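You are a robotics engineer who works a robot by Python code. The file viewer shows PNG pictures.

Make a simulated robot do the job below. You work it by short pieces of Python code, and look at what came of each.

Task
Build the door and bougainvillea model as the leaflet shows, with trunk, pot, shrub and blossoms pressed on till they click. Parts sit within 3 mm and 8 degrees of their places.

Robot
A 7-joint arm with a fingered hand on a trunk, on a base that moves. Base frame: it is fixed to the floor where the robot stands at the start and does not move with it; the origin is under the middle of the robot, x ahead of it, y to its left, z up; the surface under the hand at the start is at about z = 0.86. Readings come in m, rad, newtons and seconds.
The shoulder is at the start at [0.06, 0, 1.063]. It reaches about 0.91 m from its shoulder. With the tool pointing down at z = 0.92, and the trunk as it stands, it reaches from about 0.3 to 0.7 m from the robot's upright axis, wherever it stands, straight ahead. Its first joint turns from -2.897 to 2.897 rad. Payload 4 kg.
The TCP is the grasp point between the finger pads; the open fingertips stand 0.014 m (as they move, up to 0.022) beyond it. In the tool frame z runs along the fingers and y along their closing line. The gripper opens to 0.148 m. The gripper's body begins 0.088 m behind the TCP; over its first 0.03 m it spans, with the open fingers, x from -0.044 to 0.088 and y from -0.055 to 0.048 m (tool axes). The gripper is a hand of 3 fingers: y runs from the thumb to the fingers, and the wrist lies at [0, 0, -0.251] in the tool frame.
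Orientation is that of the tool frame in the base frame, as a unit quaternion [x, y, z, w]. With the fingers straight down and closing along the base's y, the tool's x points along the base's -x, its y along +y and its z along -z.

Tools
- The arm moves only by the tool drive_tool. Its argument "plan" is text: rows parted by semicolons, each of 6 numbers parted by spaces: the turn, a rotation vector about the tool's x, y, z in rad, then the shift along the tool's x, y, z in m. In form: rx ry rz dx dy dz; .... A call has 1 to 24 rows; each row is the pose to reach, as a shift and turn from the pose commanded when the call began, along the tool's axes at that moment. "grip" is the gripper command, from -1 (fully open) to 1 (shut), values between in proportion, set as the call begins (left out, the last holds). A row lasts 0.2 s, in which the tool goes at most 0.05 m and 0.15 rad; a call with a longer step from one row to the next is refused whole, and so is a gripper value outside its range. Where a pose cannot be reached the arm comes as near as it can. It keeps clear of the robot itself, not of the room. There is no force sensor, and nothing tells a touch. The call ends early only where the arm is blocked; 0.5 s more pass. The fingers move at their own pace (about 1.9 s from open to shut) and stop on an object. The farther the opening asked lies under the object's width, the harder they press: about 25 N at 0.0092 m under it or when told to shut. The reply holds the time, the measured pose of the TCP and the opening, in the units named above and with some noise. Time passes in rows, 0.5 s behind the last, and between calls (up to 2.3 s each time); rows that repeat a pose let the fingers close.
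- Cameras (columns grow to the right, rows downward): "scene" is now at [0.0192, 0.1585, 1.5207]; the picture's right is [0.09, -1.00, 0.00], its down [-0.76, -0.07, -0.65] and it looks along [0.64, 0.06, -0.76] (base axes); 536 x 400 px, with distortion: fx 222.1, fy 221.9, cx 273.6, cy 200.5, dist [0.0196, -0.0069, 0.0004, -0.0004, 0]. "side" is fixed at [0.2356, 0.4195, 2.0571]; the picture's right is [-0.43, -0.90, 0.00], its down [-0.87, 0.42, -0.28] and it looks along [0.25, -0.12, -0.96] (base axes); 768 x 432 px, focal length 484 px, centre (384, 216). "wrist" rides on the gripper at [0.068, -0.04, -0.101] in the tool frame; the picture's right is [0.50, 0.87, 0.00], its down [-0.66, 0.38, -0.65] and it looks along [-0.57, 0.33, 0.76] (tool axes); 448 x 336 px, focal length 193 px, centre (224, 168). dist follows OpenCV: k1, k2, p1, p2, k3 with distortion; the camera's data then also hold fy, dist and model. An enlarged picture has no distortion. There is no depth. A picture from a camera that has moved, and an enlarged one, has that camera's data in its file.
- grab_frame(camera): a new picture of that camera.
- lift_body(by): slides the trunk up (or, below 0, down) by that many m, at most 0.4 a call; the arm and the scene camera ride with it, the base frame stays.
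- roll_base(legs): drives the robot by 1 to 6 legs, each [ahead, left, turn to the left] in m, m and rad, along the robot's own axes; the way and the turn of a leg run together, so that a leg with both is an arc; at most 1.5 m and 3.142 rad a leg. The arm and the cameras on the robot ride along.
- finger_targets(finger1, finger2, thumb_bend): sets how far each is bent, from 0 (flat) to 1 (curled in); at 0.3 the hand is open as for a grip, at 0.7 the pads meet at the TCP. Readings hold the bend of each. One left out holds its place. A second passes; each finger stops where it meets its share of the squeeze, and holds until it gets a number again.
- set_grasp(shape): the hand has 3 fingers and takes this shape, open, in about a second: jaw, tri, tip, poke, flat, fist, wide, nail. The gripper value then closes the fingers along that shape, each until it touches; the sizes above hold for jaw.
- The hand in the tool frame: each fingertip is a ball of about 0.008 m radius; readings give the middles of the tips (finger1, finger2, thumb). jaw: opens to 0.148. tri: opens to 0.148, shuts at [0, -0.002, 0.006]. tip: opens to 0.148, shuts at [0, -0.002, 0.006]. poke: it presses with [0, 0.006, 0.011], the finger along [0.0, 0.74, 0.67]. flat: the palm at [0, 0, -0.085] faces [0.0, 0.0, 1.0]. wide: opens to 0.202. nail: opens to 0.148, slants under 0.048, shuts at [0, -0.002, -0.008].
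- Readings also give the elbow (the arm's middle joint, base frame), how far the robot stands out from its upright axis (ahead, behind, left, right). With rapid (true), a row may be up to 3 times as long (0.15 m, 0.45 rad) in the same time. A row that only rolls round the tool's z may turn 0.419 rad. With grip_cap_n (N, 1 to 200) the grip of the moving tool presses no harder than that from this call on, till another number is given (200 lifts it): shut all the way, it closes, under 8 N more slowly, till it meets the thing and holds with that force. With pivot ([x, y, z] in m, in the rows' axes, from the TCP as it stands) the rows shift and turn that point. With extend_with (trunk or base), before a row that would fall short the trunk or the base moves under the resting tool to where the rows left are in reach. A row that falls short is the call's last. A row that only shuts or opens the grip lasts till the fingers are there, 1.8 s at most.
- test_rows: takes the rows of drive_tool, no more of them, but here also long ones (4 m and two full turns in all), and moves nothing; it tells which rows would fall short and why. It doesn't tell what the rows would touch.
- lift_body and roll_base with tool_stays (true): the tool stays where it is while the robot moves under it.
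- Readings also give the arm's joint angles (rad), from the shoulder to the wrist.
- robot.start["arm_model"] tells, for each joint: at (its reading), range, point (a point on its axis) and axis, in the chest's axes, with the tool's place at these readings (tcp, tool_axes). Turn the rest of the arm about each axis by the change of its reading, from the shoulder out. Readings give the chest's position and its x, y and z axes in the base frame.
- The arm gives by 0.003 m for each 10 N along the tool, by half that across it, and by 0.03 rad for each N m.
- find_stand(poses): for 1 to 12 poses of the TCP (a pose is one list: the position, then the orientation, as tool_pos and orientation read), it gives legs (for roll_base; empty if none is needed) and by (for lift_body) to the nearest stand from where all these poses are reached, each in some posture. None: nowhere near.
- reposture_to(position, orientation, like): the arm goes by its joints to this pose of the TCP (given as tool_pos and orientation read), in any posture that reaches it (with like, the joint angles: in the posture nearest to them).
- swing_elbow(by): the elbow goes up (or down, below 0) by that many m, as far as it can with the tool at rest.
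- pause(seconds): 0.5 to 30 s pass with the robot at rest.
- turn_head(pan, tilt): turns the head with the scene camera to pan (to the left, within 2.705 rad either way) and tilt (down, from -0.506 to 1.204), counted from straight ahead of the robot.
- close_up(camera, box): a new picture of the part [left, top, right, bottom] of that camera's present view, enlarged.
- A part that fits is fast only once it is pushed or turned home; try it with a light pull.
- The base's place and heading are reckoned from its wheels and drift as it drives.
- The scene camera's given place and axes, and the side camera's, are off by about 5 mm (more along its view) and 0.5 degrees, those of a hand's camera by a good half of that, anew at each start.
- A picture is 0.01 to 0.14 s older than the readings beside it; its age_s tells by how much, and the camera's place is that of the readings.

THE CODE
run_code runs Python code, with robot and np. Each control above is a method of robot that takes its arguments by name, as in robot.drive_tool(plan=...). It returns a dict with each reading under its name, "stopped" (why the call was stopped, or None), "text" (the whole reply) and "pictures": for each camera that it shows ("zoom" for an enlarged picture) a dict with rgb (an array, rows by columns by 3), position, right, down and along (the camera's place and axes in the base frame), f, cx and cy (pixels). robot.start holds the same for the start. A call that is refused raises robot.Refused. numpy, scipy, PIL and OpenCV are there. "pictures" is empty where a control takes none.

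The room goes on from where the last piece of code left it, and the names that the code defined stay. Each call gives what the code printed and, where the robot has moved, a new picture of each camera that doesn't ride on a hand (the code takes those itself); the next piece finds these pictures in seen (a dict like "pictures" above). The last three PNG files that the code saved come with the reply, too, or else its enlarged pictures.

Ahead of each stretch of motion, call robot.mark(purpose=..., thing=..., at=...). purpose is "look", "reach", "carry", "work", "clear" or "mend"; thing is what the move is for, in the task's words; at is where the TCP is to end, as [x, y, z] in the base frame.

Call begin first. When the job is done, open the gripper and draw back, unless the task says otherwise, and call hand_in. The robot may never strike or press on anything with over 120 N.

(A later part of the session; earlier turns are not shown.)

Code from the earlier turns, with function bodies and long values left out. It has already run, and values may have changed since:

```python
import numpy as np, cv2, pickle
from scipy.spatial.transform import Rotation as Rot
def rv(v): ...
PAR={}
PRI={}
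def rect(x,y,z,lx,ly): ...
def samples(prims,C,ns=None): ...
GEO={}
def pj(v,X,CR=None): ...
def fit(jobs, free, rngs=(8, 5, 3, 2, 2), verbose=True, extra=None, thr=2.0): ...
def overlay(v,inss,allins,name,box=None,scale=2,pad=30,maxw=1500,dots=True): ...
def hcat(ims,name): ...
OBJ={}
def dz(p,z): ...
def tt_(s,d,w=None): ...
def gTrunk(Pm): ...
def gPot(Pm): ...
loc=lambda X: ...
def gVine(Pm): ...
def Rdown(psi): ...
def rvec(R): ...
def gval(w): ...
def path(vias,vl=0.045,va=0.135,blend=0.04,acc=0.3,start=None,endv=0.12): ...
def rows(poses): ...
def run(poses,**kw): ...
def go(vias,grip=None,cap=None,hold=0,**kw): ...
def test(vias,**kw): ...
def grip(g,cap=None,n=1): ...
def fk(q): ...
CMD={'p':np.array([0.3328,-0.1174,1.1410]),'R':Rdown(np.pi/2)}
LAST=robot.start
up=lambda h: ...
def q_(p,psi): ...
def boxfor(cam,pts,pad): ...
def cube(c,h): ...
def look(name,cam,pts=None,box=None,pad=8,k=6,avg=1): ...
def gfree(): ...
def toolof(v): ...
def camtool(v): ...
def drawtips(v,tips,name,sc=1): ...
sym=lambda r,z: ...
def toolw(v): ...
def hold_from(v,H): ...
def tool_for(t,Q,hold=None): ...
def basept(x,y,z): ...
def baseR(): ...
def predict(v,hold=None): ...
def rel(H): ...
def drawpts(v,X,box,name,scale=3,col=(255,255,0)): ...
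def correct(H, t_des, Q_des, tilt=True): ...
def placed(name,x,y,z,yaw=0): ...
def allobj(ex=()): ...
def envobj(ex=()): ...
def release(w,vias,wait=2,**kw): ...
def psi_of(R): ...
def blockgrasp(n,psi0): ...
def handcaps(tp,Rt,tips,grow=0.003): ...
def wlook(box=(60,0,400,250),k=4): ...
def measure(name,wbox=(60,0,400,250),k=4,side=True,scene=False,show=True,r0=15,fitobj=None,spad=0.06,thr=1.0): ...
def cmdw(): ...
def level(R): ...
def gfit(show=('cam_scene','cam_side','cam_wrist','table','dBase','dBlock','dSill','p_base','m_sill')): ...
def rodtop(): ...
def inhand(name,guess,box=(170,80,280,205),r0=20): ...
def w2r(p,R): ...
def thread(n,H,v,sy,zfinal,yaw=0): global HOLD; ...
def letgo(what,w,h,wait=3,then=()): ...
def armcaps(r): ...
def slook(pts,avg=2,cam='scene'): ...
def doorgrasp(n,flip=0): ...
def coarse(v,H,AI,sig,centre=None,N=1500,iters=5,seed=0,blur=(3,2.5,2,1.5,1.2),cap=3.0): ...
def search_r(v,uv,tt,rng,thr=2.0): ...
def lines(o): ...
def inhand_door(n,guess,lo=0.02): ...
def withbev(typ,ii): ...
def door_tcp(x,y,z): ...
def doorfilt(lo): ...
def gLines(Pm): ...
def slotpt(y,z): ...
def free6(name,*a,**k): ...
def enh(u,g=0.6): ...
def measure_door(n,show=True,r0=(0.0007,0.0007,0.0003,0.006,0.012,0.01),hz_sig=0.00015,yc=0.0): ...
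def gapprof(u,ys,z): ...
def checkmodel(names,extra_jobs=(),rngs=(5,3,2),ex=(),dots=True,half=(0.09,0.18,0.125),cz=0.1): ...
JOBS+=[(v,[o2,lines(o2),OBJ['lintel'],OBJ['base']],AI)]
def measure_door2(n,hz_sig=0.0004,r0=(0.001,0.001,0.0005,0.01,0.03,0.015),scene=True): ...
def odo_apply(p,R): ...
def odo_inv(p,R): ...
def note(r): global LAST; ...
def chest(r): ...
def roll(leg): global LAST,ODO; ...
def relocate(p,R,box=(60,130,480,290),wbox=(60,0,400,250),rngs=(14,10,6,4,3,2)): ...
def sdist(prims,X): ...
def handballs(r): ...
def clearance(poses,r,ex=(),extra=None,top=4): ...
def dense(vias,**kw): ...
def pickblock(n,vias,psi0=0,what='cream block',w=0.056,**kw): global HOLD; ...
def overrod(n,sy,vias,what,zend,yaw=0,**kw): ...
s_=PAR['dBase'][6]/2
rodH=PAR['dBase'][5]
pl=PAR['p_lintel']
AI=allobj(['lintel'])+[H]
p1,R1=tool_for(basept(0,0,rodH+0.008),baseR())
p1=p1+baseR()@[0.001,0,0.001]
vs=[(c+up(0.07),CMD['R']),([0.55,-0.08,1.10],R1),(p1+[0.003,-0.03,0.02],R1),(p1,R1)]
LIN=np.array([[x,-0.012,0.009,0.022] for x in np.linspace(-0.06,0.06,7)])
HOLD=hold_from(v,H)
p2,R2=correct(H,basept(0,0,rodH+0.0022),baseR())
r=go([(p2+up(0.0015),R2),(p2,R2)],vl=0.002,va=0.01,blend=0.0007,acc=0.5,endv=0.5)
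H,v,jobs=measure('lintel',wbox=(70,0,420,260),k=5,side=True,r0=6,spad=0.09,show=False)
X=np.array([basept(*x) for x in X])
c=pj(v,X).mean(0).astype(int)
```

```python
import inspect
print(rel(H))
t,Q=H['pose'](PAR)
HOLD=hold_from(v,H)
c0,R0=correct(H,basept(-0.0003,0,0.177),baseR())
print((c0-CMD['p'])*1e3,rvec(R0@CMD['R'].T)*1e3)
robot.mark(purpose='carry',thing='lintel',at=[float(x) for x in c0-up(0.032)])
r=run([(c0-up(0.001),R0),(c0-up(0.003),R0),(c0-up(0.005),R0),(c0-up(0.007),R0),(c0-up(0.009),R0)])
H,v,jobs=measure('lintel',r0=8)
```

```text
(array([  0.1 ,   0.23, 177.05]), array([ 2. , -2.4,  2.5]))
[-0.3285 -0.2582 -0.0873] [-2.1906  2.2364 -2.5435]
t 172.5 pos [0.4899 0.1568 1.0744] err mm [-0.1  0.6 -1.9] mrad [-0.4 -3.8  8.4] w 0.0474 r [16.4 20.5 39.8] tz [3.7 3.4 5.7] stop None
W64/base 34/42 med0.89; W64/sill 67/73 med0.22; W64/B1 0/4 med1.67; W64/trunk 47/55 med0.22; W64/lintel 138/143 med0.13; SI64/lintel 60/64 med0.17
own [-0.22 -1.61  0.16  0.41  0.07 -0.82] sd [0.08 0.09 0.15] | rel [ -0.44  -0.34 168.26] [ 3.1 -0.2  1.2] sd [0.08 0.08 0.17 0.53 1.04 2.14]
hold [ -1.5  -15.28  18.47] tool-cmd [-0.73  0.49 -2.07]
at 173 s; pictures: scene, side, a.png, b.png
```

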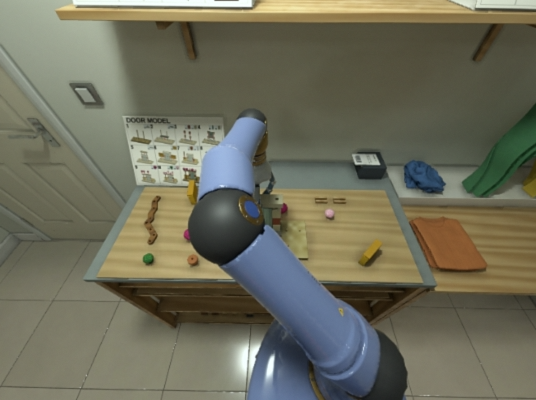

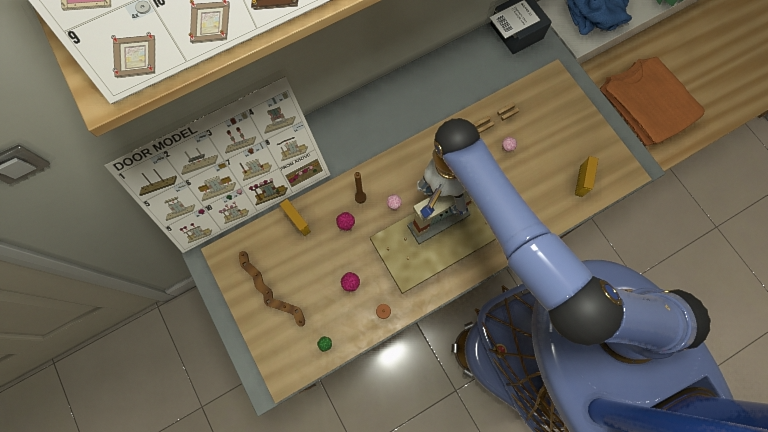

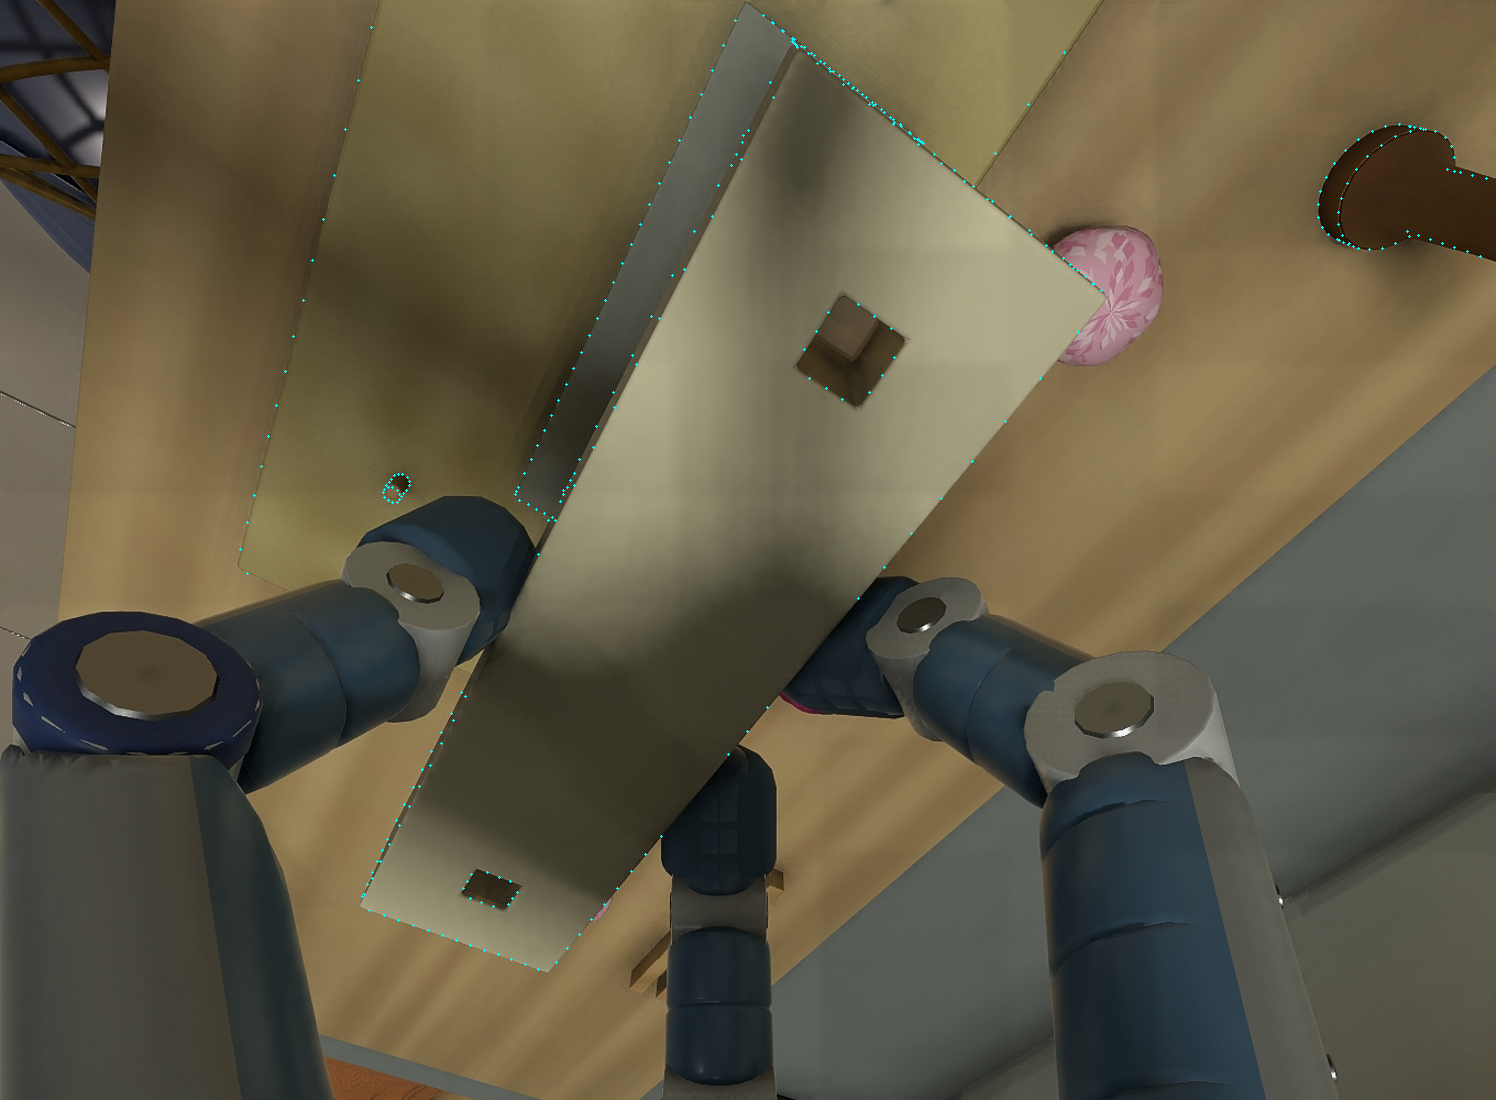

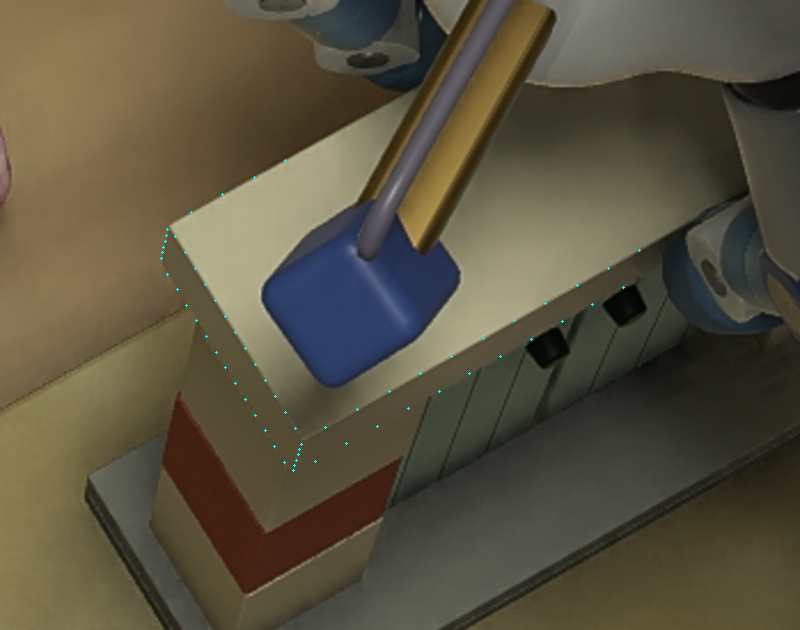

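```python
c1=CMD['p']+baseR()@np.array([0.0003,0.0003,0]);R1=CMD['R']
r=run([(c1-up(0.005),R1),(c1-up(0.012),R1),(c1-up(0.018),R1),(c1-up(0.0215),R1),(c1-up(0.0237),R1)])
H,v,jobs=measure('lintel',r0=8)
```

```text
t 173.8 pos [0.489 0.158 1.051] err mm [-1.3  1.5 -1.6] mrad [-0.4 -3.8  8.4] w 0.0475 r [16.4 20.5 39.8] tz [3.7 3.4 5.7] stop None
W65/base 48/69 med0.62; W65/sill 52/64 med0.44; W65/trunk 40/42 med0.17; W65/lintel 123/133 med0.14; SI65/lintel 59/64 med0.12
own [ 0.21 -1.27 -0.06 -0.52 -0.2  -0.47] sd [0.05 0.05 0.11] | rel [ -0.35  -0.17 145.37] [-0.5  1.9  0.3] sd [0.06 0.05 0.14 0.55 1.19 2.22]
hold [ -1.66 -15.39  18.41] tool-cmd [-0.83  0.51 -1.32]
at 174 s; pictures: scene, side, a.png, b.png
```

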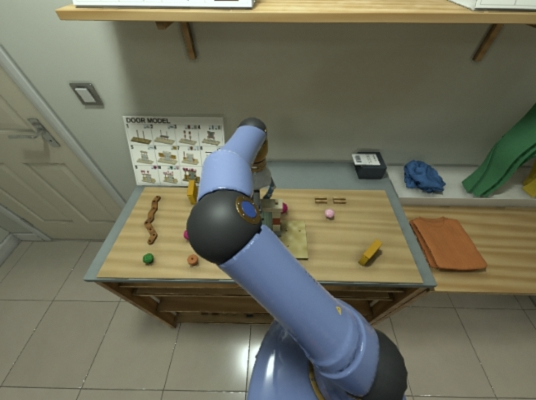

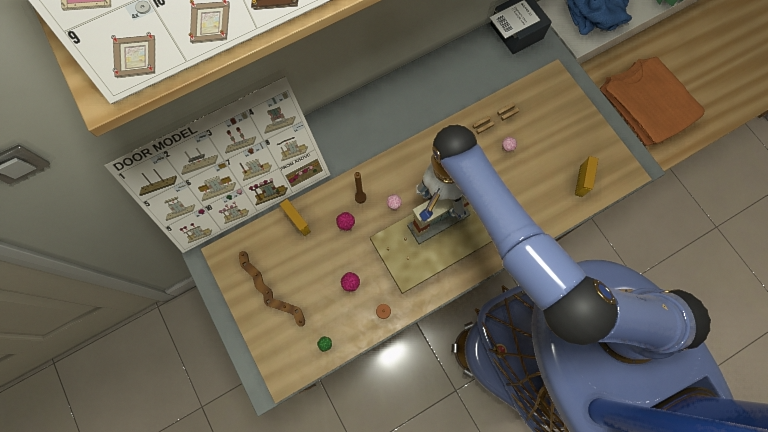

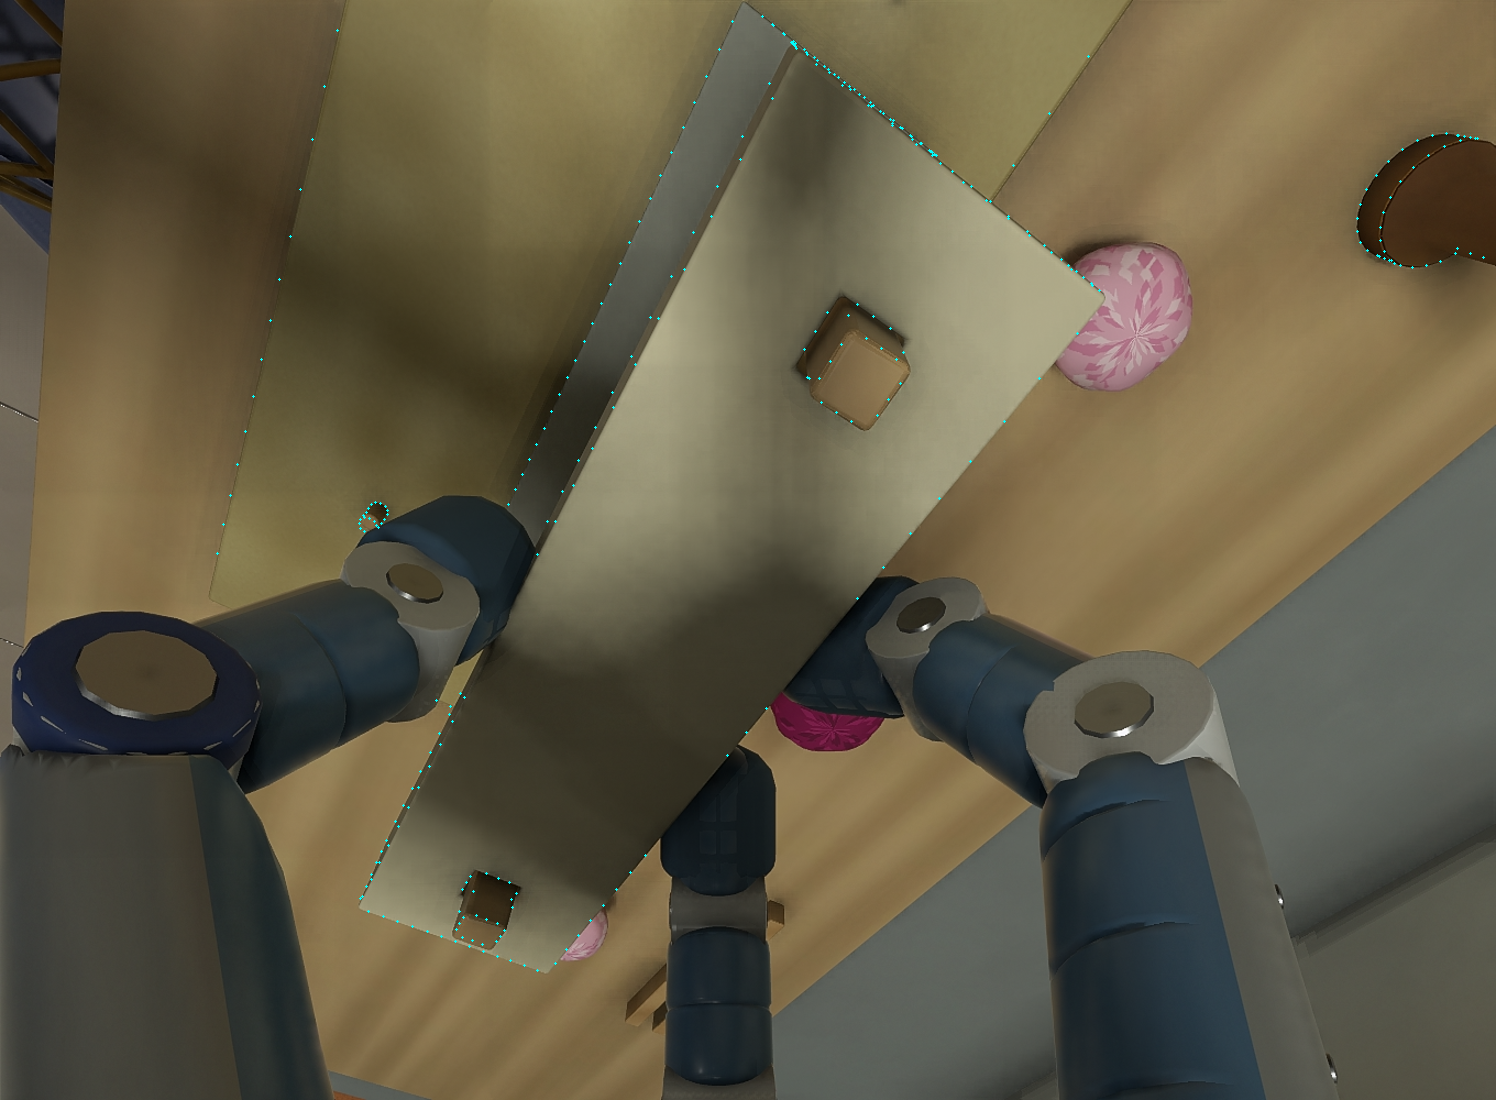

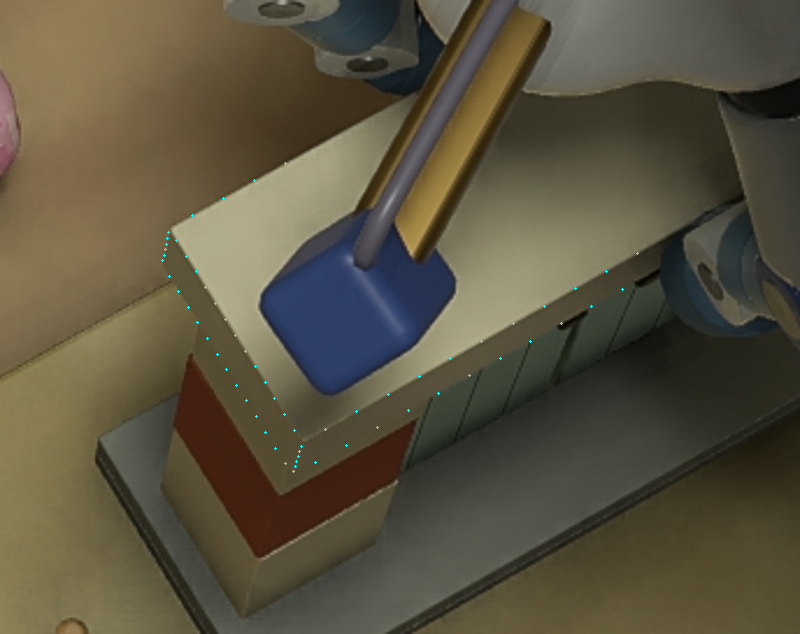

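```python
placed('lintel',-0.0003,-0.0002,0.145)
JOBS.append((v,jobs[0][1][:-1]+[OBJ['lintel']],allobj()))
o=OBJ['w2'];t,Q=o['pose'](PAR);print(t,PAR['p_w2'],o['deps'])
u1=slook(cube(t+up(0.03),0.07),avg=2);u2=slook(cube(t+up(0.03),0.07),cam='side',avg=2)
AI=allobj();old=PAR['p_w2'].copy()
SD=fit([(u1,[o],AI),(u2,[o],AI)],['p_w2',u1['own']],rngs=(5,3,2),thr=1.0)
print((PAR['p_w2']-old)*1e3,SD['p_w2']*1e3,PAR[u1['own']]*1e3)
hcat([overlay(u,[o],AI,None,scale=2,pad=40,maxw=800) for u in (u1,u2)],'a.png')
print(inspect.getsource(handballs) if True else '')
print(LAST.keys());print(LAST['joints'] if 'joints' in LAST else '')
```

```text
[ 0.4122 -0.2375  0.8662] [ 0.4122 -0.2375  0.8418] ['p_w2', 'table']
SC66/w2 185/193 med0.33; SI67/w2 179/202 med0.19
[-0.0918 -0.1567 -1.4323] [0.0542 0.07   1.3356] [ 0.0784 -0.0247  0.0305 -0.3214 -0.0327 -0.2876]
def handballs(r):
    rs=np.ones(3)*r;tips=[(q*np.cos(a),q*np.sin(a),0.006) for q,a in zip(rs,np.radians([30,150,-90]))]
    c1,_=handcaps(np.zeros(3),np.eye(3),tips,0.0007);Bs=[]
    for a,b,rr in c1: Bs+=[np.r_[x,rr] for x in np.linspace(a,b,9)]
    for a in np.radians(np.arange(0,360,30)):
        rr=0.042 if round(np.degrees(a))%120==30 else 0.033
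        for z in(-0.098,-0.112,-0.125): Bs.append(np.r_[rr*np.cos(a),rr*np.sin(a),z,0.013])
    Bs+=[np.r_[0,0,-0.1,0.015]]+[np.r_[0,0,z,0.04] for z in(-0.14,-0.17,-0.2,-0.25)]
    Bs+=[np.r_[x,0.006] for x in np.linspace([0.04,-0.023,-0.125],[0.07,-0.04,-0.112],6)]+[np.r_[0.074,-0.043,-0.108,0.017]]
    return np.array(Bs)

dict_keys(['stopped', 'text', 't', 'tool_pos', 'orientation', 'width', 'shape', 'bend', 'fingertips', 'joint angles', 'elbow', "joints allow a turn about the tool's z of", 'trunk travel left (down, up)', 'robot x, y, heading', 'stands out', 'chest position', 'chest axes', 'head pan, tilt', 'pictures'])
at 174 s; pictures: a.png
```

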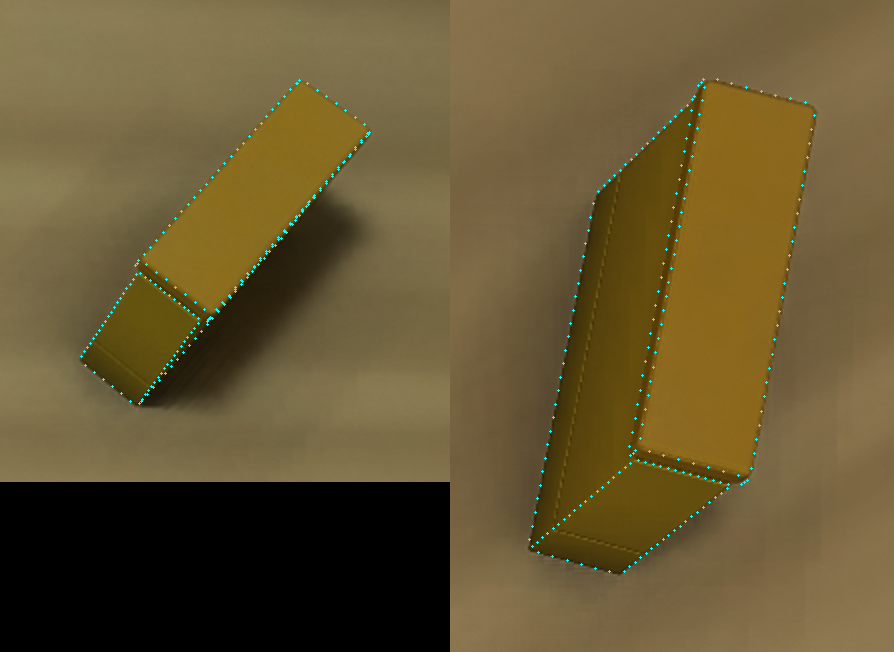

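```python
def wallgrasp(th,yo,z=0.046,xo=0.006):
    R=rv(np.array([th,0,0]))@Rdown(0);tipc=np.array([xo,yo,z-0.004]);return tipc-0.006*R[:,2],R
B=baseR()
for th in (0,10,15,20,25):
    for yo in (0,-0.008,-0.015):
        g,R=wallgrasp(np.radians(th),yo)
        p=basept(0,-0.121,0)+B@g
        print(th,yo,end=' ')
        a=clearance([(p,B@R)],0.024,ex=['w2'],top=2)
        print('    open',end=' ');a=clearance([(p,B@R),(p+up(0.02),B@R),(p+up(0.04),B@R)],0.045,ex=['w2'],top=2)
print(LAST['joint angles'],LAST["joints allow a turn about the tool's z of"])
```

```text
0 0 clearance mm: [(-1.2, 'lintel', 0), (5.1, 'B4', 0)]
    open clearance mm: [(-1.2, 'lintel', 0), (5.1, 'B4', 0)]
0 -0.008 clearance mm: [(-0.8, 'lintel', 0), (8.7, 'B4', 0)]
    open clearance mm: [(-0.8, 'lintel', 0), (8.7, 'B4', 0)]
0 -0.015 clearance mm: [(-0.2, 'lintel', 0), (8.7, 'B4', 0)]
    open clearance mm: [(-0.2, 'lintel', 0), (8.7, 'B4', 0)]
10 0 clearance mm: [(-0.0, 'lintel', 0), (11.1, 'R1', 0)]
    open clearance mm: [(-0.0, 'lintel', 0), (8.8, 'B1', 0)]
10 -0.008 clearance mm: [(-0.0, 'lintel', 0), (15.8, 'B4', 0)]
    open clearance mm: [(-0.0, 'lintel', 0), (14.6, 'B1', 0)]
10 -0.015 clearance mm: [(1.7, 'lintel', 0), (17.7, 'B4', 0)]
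    open clearance mm: [(1.7, 'lintel', 0), (17.7, 'B4', 0)]
15 0 clearance mm: [(1.5, 'lintel', 0), (14.2, 'R1', 0)]
    open clearance mm: [(1.5, 'lintel', 0), (9.2, 'B1', 0)]
15 -0.008 clearance mm: [(4.6, 'lintel', 0), (19.9, 'base', 0)]
    open clearance mm: [(4.6, 'lintel', 0), (15.4, 'B1', 0)]
15 -0.015 clearance mm: [(9.1, 'lintel', 0), (21.2, 'base', 0)]
    open clearance mm: [(9.1, 'lintel', 0), (21.4, 'B1', 0)]
20 0 clearance mm: [(7.7, 'lintel', 0), (17.8, 'R1', 0)]
    open clearance mm: [(7.7, 'lintel', 0), (9.9, 'B1', 0)]
20 -0.008 clearance mm: [(13.3, 'lintel', 0), (18.4, 'base', 0)]
    open clearance mm: [(13.3, 'lintel', 0), (16.2, 'B1', 0)]
20 -0.015 clearance mm: [(19.0, 'lintel', 0), (19.6, 'base', 0)]
    open clearance mm: [(18.8, 'base', 0), (18.9, 'lintel', 2)]
25 0 clearance mm: [(16.9, 'lintel', 0), (17.5, 'base', 0)]
    open clearance mm: [(10.8, 'B1', 0), (11.1, 'R1', 0)]
25 -0.008 clearance mm: [(17.0, 'base', 0), (23.6, 'lintel', 0)]
    open clearance mm: [(15.5, 'base', 0), (17.2, 'B1', 0)]
25 -0.015 clearance mm: [(18.1, 'base', 0), (29.7, 'lintel', 0)]
    open clearance mm: [(15.6, 'base', 0), (23.4, 'B1', 0)]
[-1.257, 0.827, -1.168, 1.56, 0.759, 1.311, -0.108] [3.316, -3.316]
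at 174 s; pictures: none, as the robot has not moved
```

```python
g,Rg=wallgrasp(np.radians(22),-0.008,z=0.048)
t,Q=OBJ['w2']['pose'](PAR)
pg,RG=t+Q@g,Q@Rg
c=CMD['p'].copy();R=CMD['R']
vias=[(c+up(0.055),R),(np.array([0.45,-0.06,1.09]),Rot.from_matrix([R,RG]).mean().as_matrix()),(pg+up(0.085),RG),(pg+up(0.0015),RG)]
clearance(dense(vias),0.053,ex=['w2'])
clearance(dense(vias),0.053,ex=[n for n in OBJ if n!='w2'])
test(vias)
pp=basept(0,-0.121,0)+B@g
test(vias+[(pg+up(0.08),RG),(pp+up(0.04),B@Rg),(pp,B@Rg)])
print(len(path(vias)))
```

```text
clearance mm: [(7.0, 'lintel', 0), (22.9, 'base', 19), (24.9, 'B3', 0), (26.5, 'B4', 0)]
clearance mm: [(10.9, 'w2', 67)]
every row is in reach
fingertips at the last pose, as now bent (base frame): [[0.423, -0.226, 0.918], [0.445, -0.246, 0.907], [0.398, -0.271, 0.911]]
every row is in reach
fingertips at the last pose, as now bent (base frame): [[0.502, 0.035, 0.937], [0.504, 0.006, 0.926], [0.453, 0.02, 0.93]]
16
at 174 s; pictures: scene, side
```

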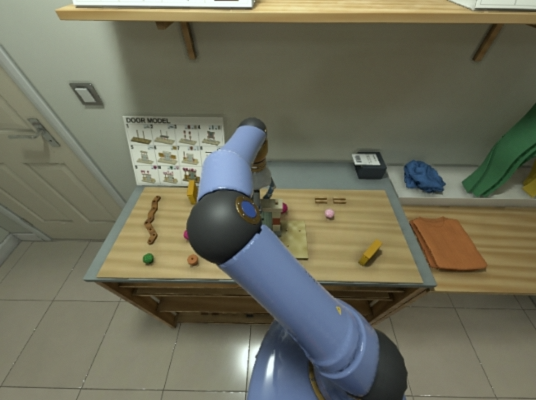

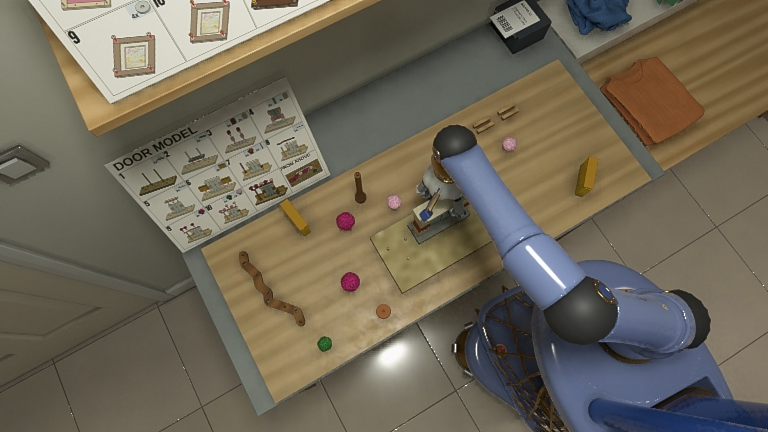

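```python
r=letgo('lintel',0.09,0.05)
robot.mark(purpose='reach',thing='right yellow wall',at=[float(x) for x in pg])
vias=[(np.array([0.46,-0.02,1.105]),Rot.from_matrix([R,R,RG]).mean().as_matrix()),(pg+up(0.085),RG),(pg+up(0.0015),RG)]
clearance(dense(vias),0.053,ex=['w2'])
r=go(vias)
w=wlook((100,40,340,240));AI=allobj();o=OBJ['w2'];old=PAR['p_w2'].copy()
H=free6('w2',*o['pose'](PAR),tag='_'+w['name']);AI=allobj(['w2'])+[H]
SD=fit([(w,[H],AI)],[H['key']],rngs=(12,8,4,2),thr=1.0)
print('in tool',hold_from(w,H)[0]*1e3,'want',Rg.T@(-g)*1e3,'rot',rvec(hold_from(w,H)[1]@Rg)*1e3,PAR[H['key']]*1e3)
overlay(w,[H],AI,'a.png',box=[0,0,w['rgb'].shape[1],w['rgb'].shape[0]],scale=1.1)
```

```text
t 176.4 pos [0.4893 0.1584 1.1012] err mm [-1.   1.9 -1.4] mrad [-0.4 -3.8  8.4] w 0.0902 r [53.2 52.3 52.9] tz [5.9 6.2 6.8] stop None
clearance mm: [(27.8, 'base', 13), (35.0, 'lintel', 6), (56.3, 'B4', 11), (57.8, 'B3', 0)]
t 179.8 pos [ 0.4253 -0.2401  0.9178] err mm [ 1.6 -0.1  0.5] mrad [-3.8 -3.3  2. ] w 0.0902 r [53.2 52.3 52.9] tz [5.9 6.2 6.8] stop None
W68/w2 139/158 med0.19
in tool [-6.642  -5.49   50.3321] want [-9.0652 -6.     49.7929] rot [-5.8044 15.8173 -0.0693] [ 412.2181 -236.1852  868.2483  840.823     9.3312    2.6126]
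at 180 s; pictures: scene, side, a.png
```

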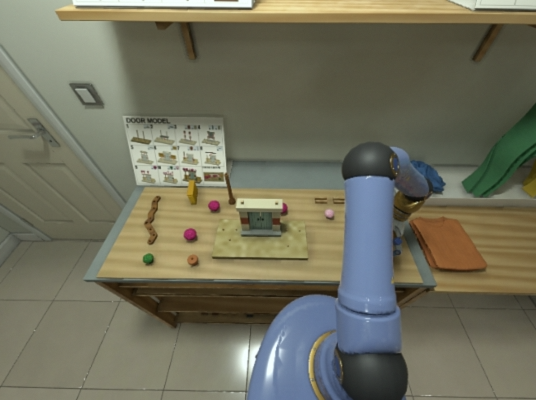

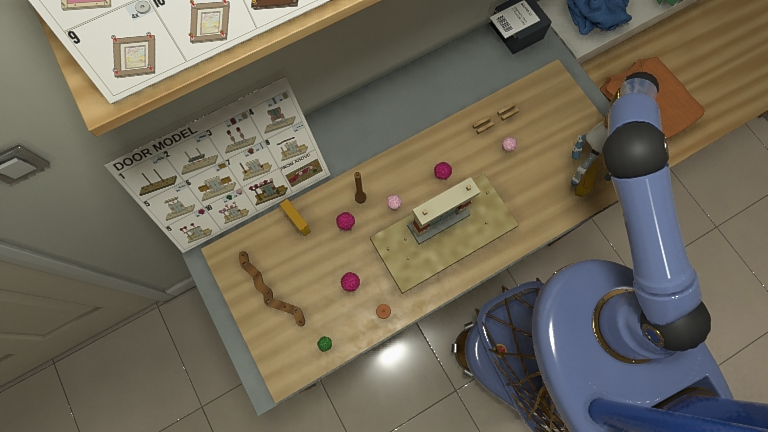

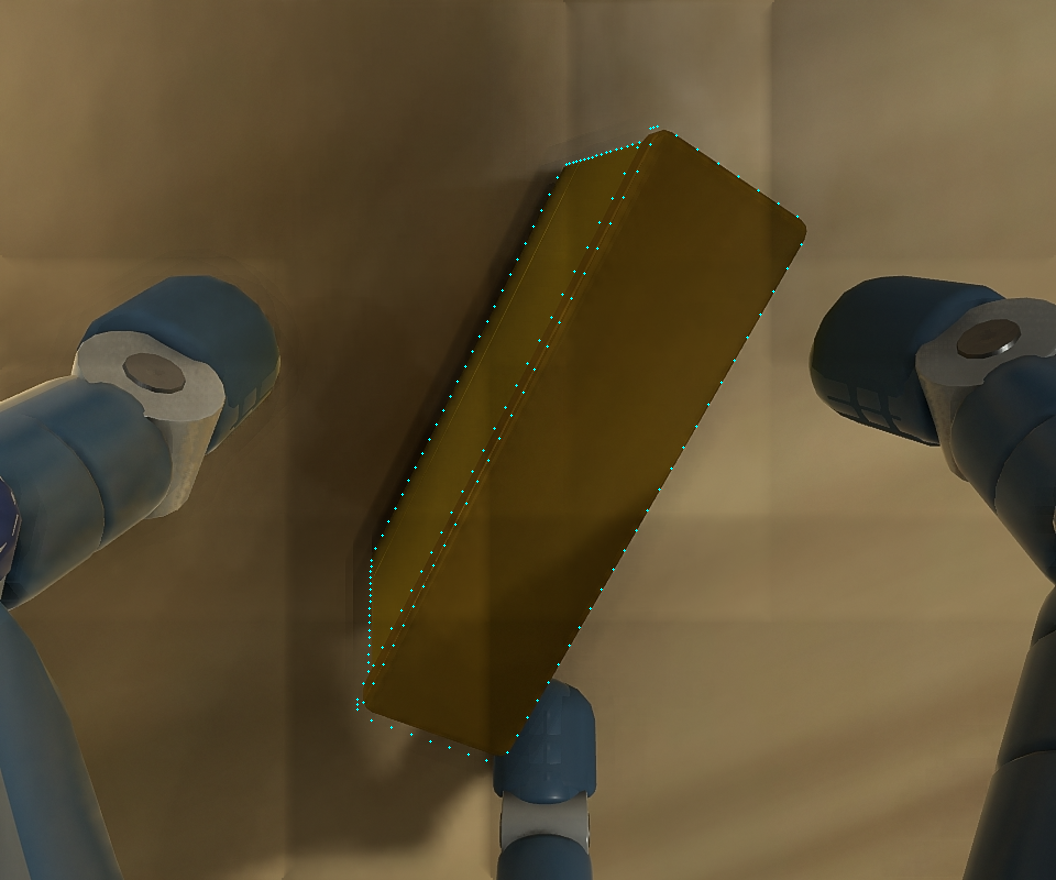

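```python
ua,ub=checkmodel(['lintel','B3','B4','d1','d2'])
w0=w
o=OBJ['w2'];AI=allobj()
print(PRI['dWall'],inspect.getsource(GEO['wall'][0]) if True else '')
```

```text
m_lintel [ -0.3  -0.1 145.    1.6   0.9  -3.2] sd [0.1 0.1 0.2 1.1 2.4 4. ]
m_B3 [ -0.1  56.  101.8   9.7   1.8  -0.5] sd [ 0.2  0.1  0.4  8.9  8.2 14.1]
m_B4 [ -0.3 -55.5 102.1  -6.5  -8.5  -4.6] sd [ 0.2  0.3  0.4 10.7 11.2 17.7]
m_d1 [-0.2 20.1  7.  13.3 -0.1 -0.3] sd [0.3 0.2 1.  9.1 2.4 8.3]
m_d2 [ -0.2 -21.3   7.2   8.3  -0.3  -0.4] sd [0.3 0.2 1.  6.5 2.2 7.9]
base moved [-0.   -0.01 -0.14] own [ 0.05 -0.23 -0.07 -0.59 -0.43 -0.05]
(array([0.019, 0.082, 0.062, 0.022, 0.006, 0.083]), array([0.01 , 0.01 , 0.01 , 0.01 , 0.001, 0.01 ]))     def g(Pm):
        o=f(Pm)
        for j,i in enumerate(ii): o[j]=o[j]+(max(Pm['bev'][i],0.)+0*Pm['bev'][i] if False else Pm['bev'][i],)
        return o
at 180 s; pictures: a.png, b.png
```

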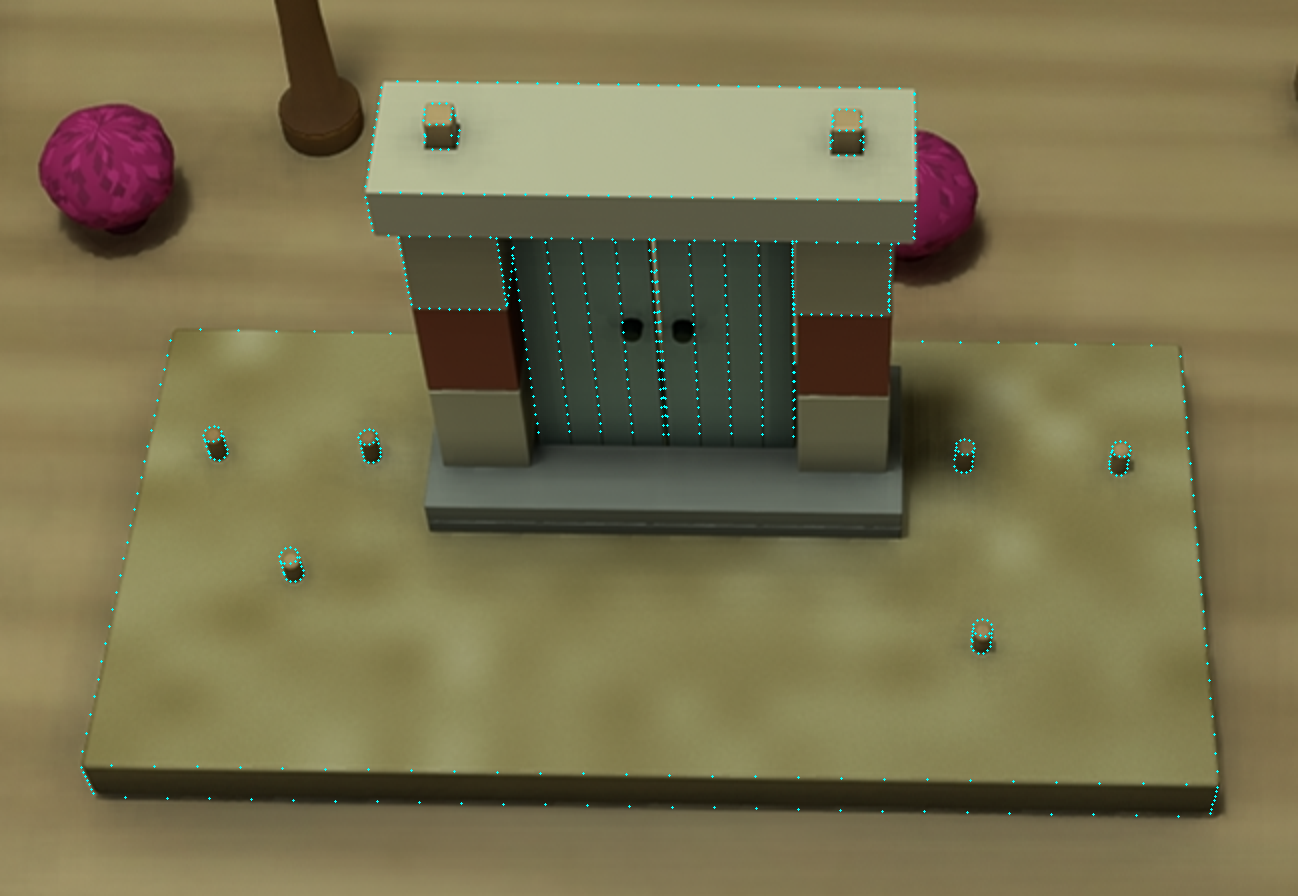

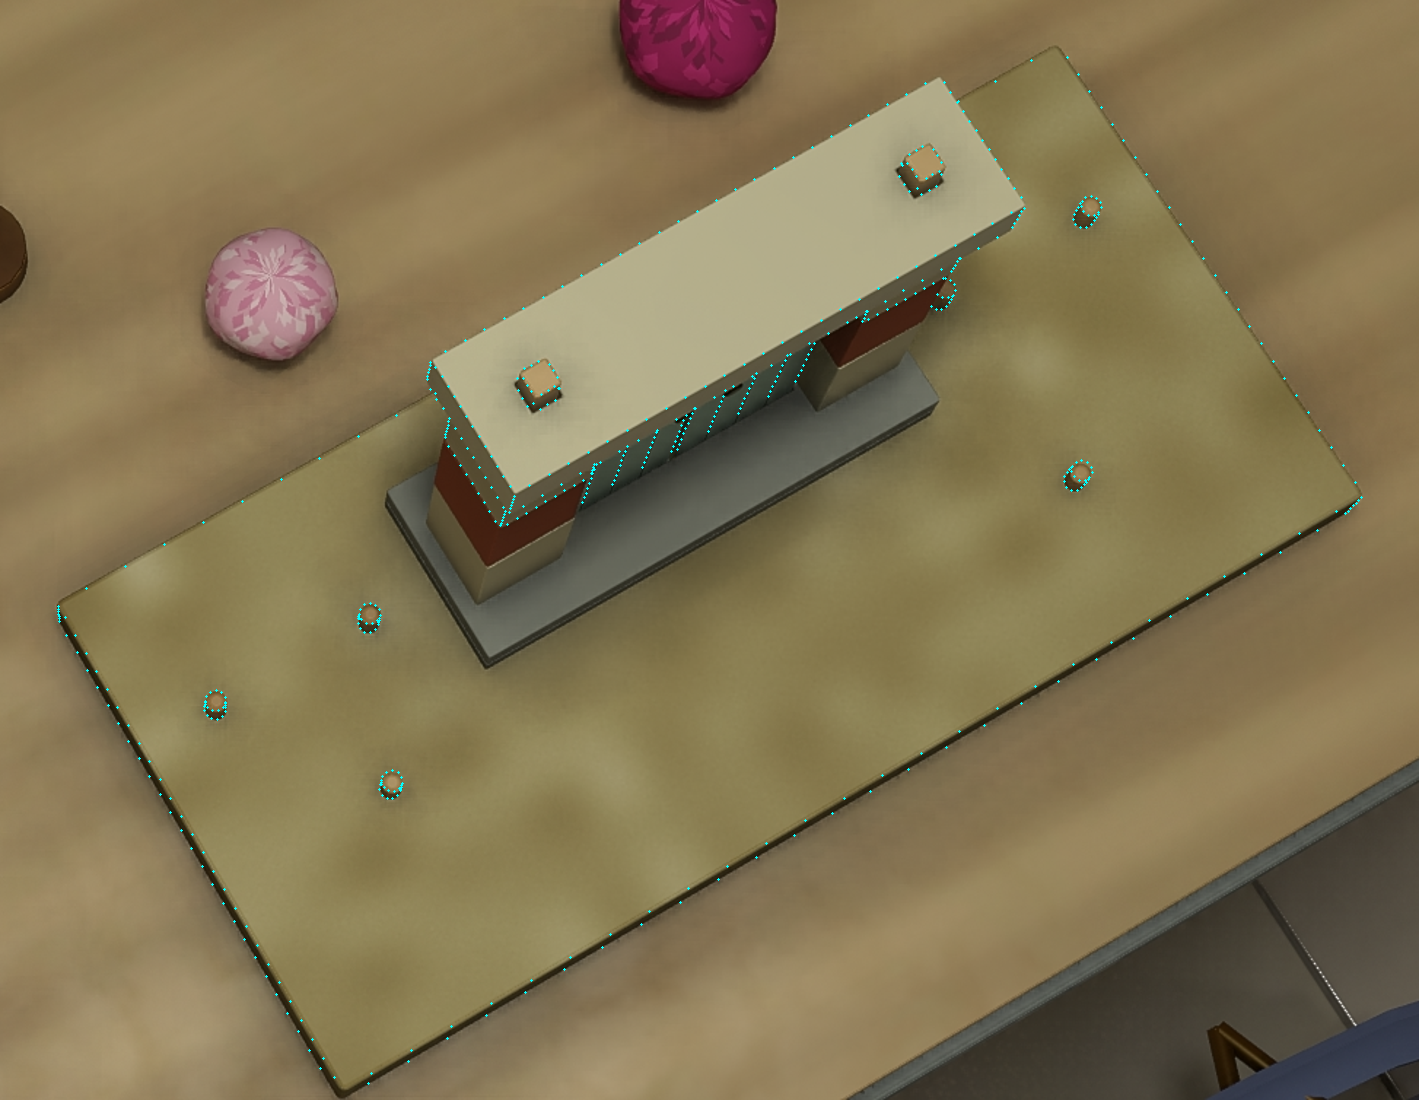

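```python
print(GEO['wall'][0](PAR),PAR['bev'],PRI['bev'],GEO['wall'][1])
o=OBJ['w2'];AI=allobj()
SD=fit([(w0,[o],AI)],[w0['own']],rngs=(14,10,6,4),thr=0.7)
print(PAR[w0['own']]*1e3)
u3=slook(cube(o['pose'](PAR)[0]+up(0.03),0.07),cam='side',avg=2)
jb=[(w0,[o],AI),(u1,[o],AI),(u2,[o],AI)]
SD=fit(jb,[w0['own'],'p_w2','dWall',u1['own']],rngs=(6,4,3,2),thr=0.7)
print(PAR[w0['own']]*1e3,PAR['dWall']*1e3,SD['dWall']*1e3,PAR['p_w2'])
ww=dict(w0);ww['rgb']=enh(w0,0.7)
overlay(ww,[o],AI,'a.png',scale=2,pad=30)
```

```text
[('box', array([0.    , 0.    , 0.0292]), array([0.0101, 0.043 , 0.0292]), np.float64(0.00028442565504504684)), ('box', array([0.    , 0.    , 0.0611]), array([0.0116, 0.0431, 0.0028]), np.float64(0.0003293679216887664))] [ 0.0004  0.0007  0.0002 -0.      0.0002  0.0007  0.0003  0.0003] (array([ 0.0004,  0.0007,  0.0002, -0.    ,  0.0002,  0.0007,  0.0003,  0.0003]), array([0.0004, 0.0004, 0.0004, 0.0004, 0.0004, 0.0004, 0.0004, 0.0004])) ['dWall', 'bev']
W68/w2 125/158 med0.29
[ 0.1136 -1.3765 -0.0727 -1.7296  0.3692  1.2712]
W68/w2 154/158 med0.09; SC66/w2 187/191 med0.35; SI67/w2 185/202 med0.19
[-0.0383 -1.3256  0.2264  0.4459 -0.3284  0.5819] [20.003  86.5765 64.2331 23.7234  5.1781 86.0545] [0.1216 0.1783 0.2601 0.0602 0.1657 0.1502] [ 0.412  -0.2375  0.8387]
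at 180 s; pictures: a.png
```

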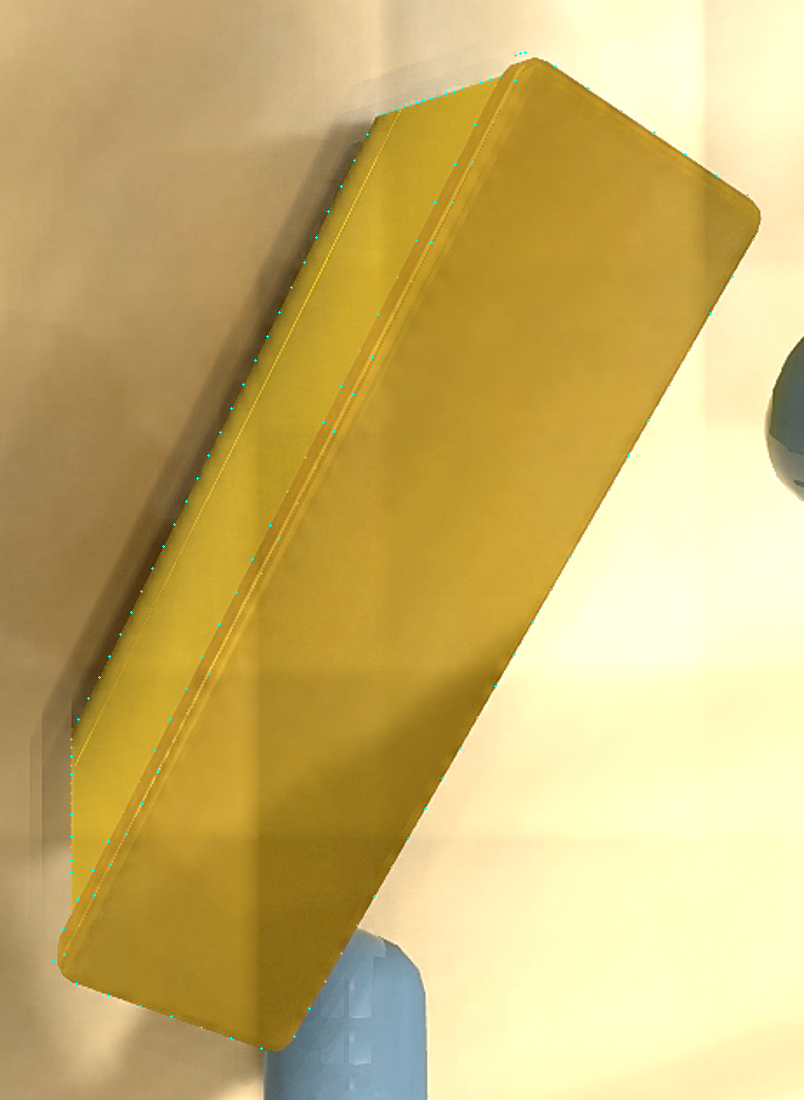

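```python
JOBS+=jb
HOLD=hold_from(w0,o);print(HOLD[0]*1e3)
r=grip(1,12)
HOLD,v,H=inhand('w2',o['pose'](PAR),box=(130,50,310,220),r0=10)
print(PAR[H['key']]*1e3)
ww=dict(v);ww['rgb']=enh(v,0.8);overlay(ww,[H],allobj(['w2'])+[H],'a.png',scale=1.5,pad=120)
```

```text
[-7.3571 -5.3198 52.171 ]
t 182.5 pos [ 0.4255 -0.2398  0.9178] err mm [1.8 0.2 0.5] mrad [-5.7 -2.6  2.4] w 0.0268 r [21.9 22.1 22.6] tz [6.1 6.2 5.8] stop None
W72/w2 135/141 med0.12
hold [-7.45 -5.68 52.27] tilt [837.5   0.9  -1.9]
[ 412.3428 -236.0835  866.147   837.4855    0.9457   -1.8961]
at 183 s; pictures: scene, side, a.png
```

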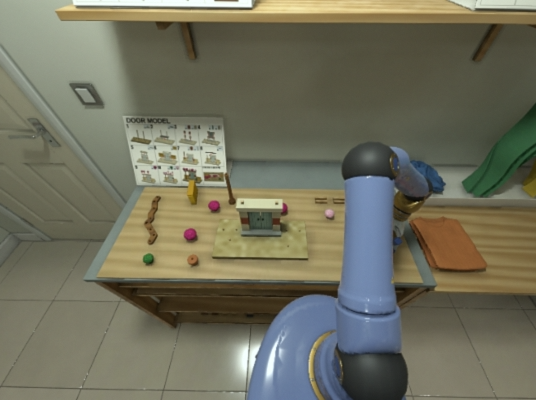

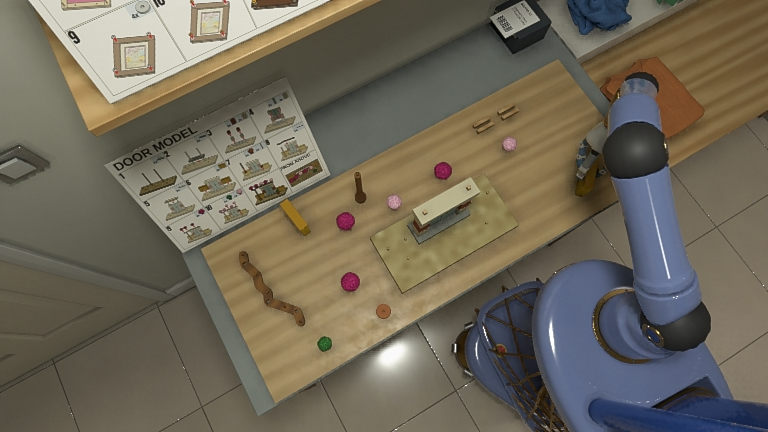

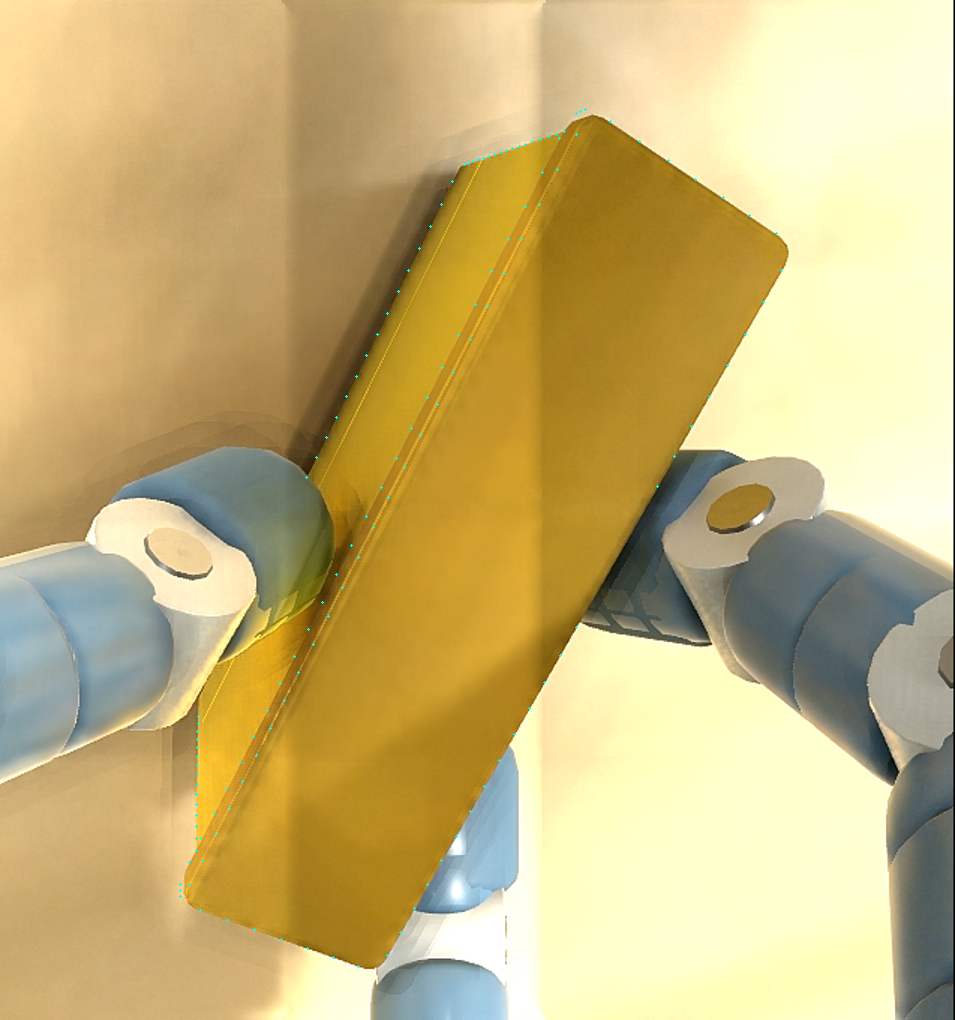

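```python
def heldballs(name,hold=None,step=0.008):
    ht,hR=hold or HOLD;out=[]
    for pr in GEO[OBJ[name]['type']][0](PAR):
        if pr[0]=='box':
            c,h=pr[1],pr[2]
            ax=[np.linspace(-x,x,max(2,int(2*x/step)+1)) for x in h]
            G=np.array(np.meshgrid(*ax)).reshape(3,-1).T;G=G[(np.abs(np.abs(G)-h)<1e-9).sum(1)>=1]+c
            out.append(np.c_[G@hR.T+ht,np.zeros(len(G))])
    return np.concatenate(out)
B=baseR();c=CMD['p'].copy();R=CMD['R'].copy()
ph,Rh=tool_for(basept(0,-0.124,0.019),B);ph=ph+up(0.001)
vias=[(c+up(0.07),R),(ph+B@np.array([0,-0.05,0.035]),Rh),(ph,Rh)]
clearance(dense(vias),0.023,ex=['w2'],extra=heldballs('w2'))
robot.mark(purpose='carry',thing='right yellow wall',at=[float(x) for x in ph-up(0.019)])
r=run([(c,R),(c+up(0.002),R)]+path(vias,start=(c+up(0.002),R)))
H,v,jobs=measure('w2',wbox=(40,0,400,250),scene=True)
```

```text
clearance mm: [(6.8, 'sill', 41), (9.1, 'base', 41), (10.4, 'B1', 41), (10.6, 'R1', 41)]
t 185.8 pos [0.4901 0.0198 0.9573] err mm [-0.1  1.5 -2. ] mrad [-1.3  1.1  1.7] w 0.0233 r [11.  13.2 22.6] tz [4.3 3.3 5.8] stop None
W73/base 29/44 med0.37; W73/sill 32/40 med0.21; W73/B1 30/69 med0.88; W73/R1 14/57 med1.14; W73/B4 11/35 med0.43; W73/w2 84/136 med0.67; SI73/w2 58/81 med0.46; SC73/w2 36/37 med0.35
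own [-0.53 -0.5   1.74  0.36 -0.7  -0.72] sd [0.06 0.08 0.17] | rel [  -0.21 -128.68   18.53] [-68.5 -35.  -33.5] sd [0.09 0.13 0.22 1.55 3.14 1.44]
hold [-11.67  -5.59  51.18] tool-cmd [-0.3  -0.16 -0.91]
at 186 s; pictures: scene, side, a.png, b.png
```

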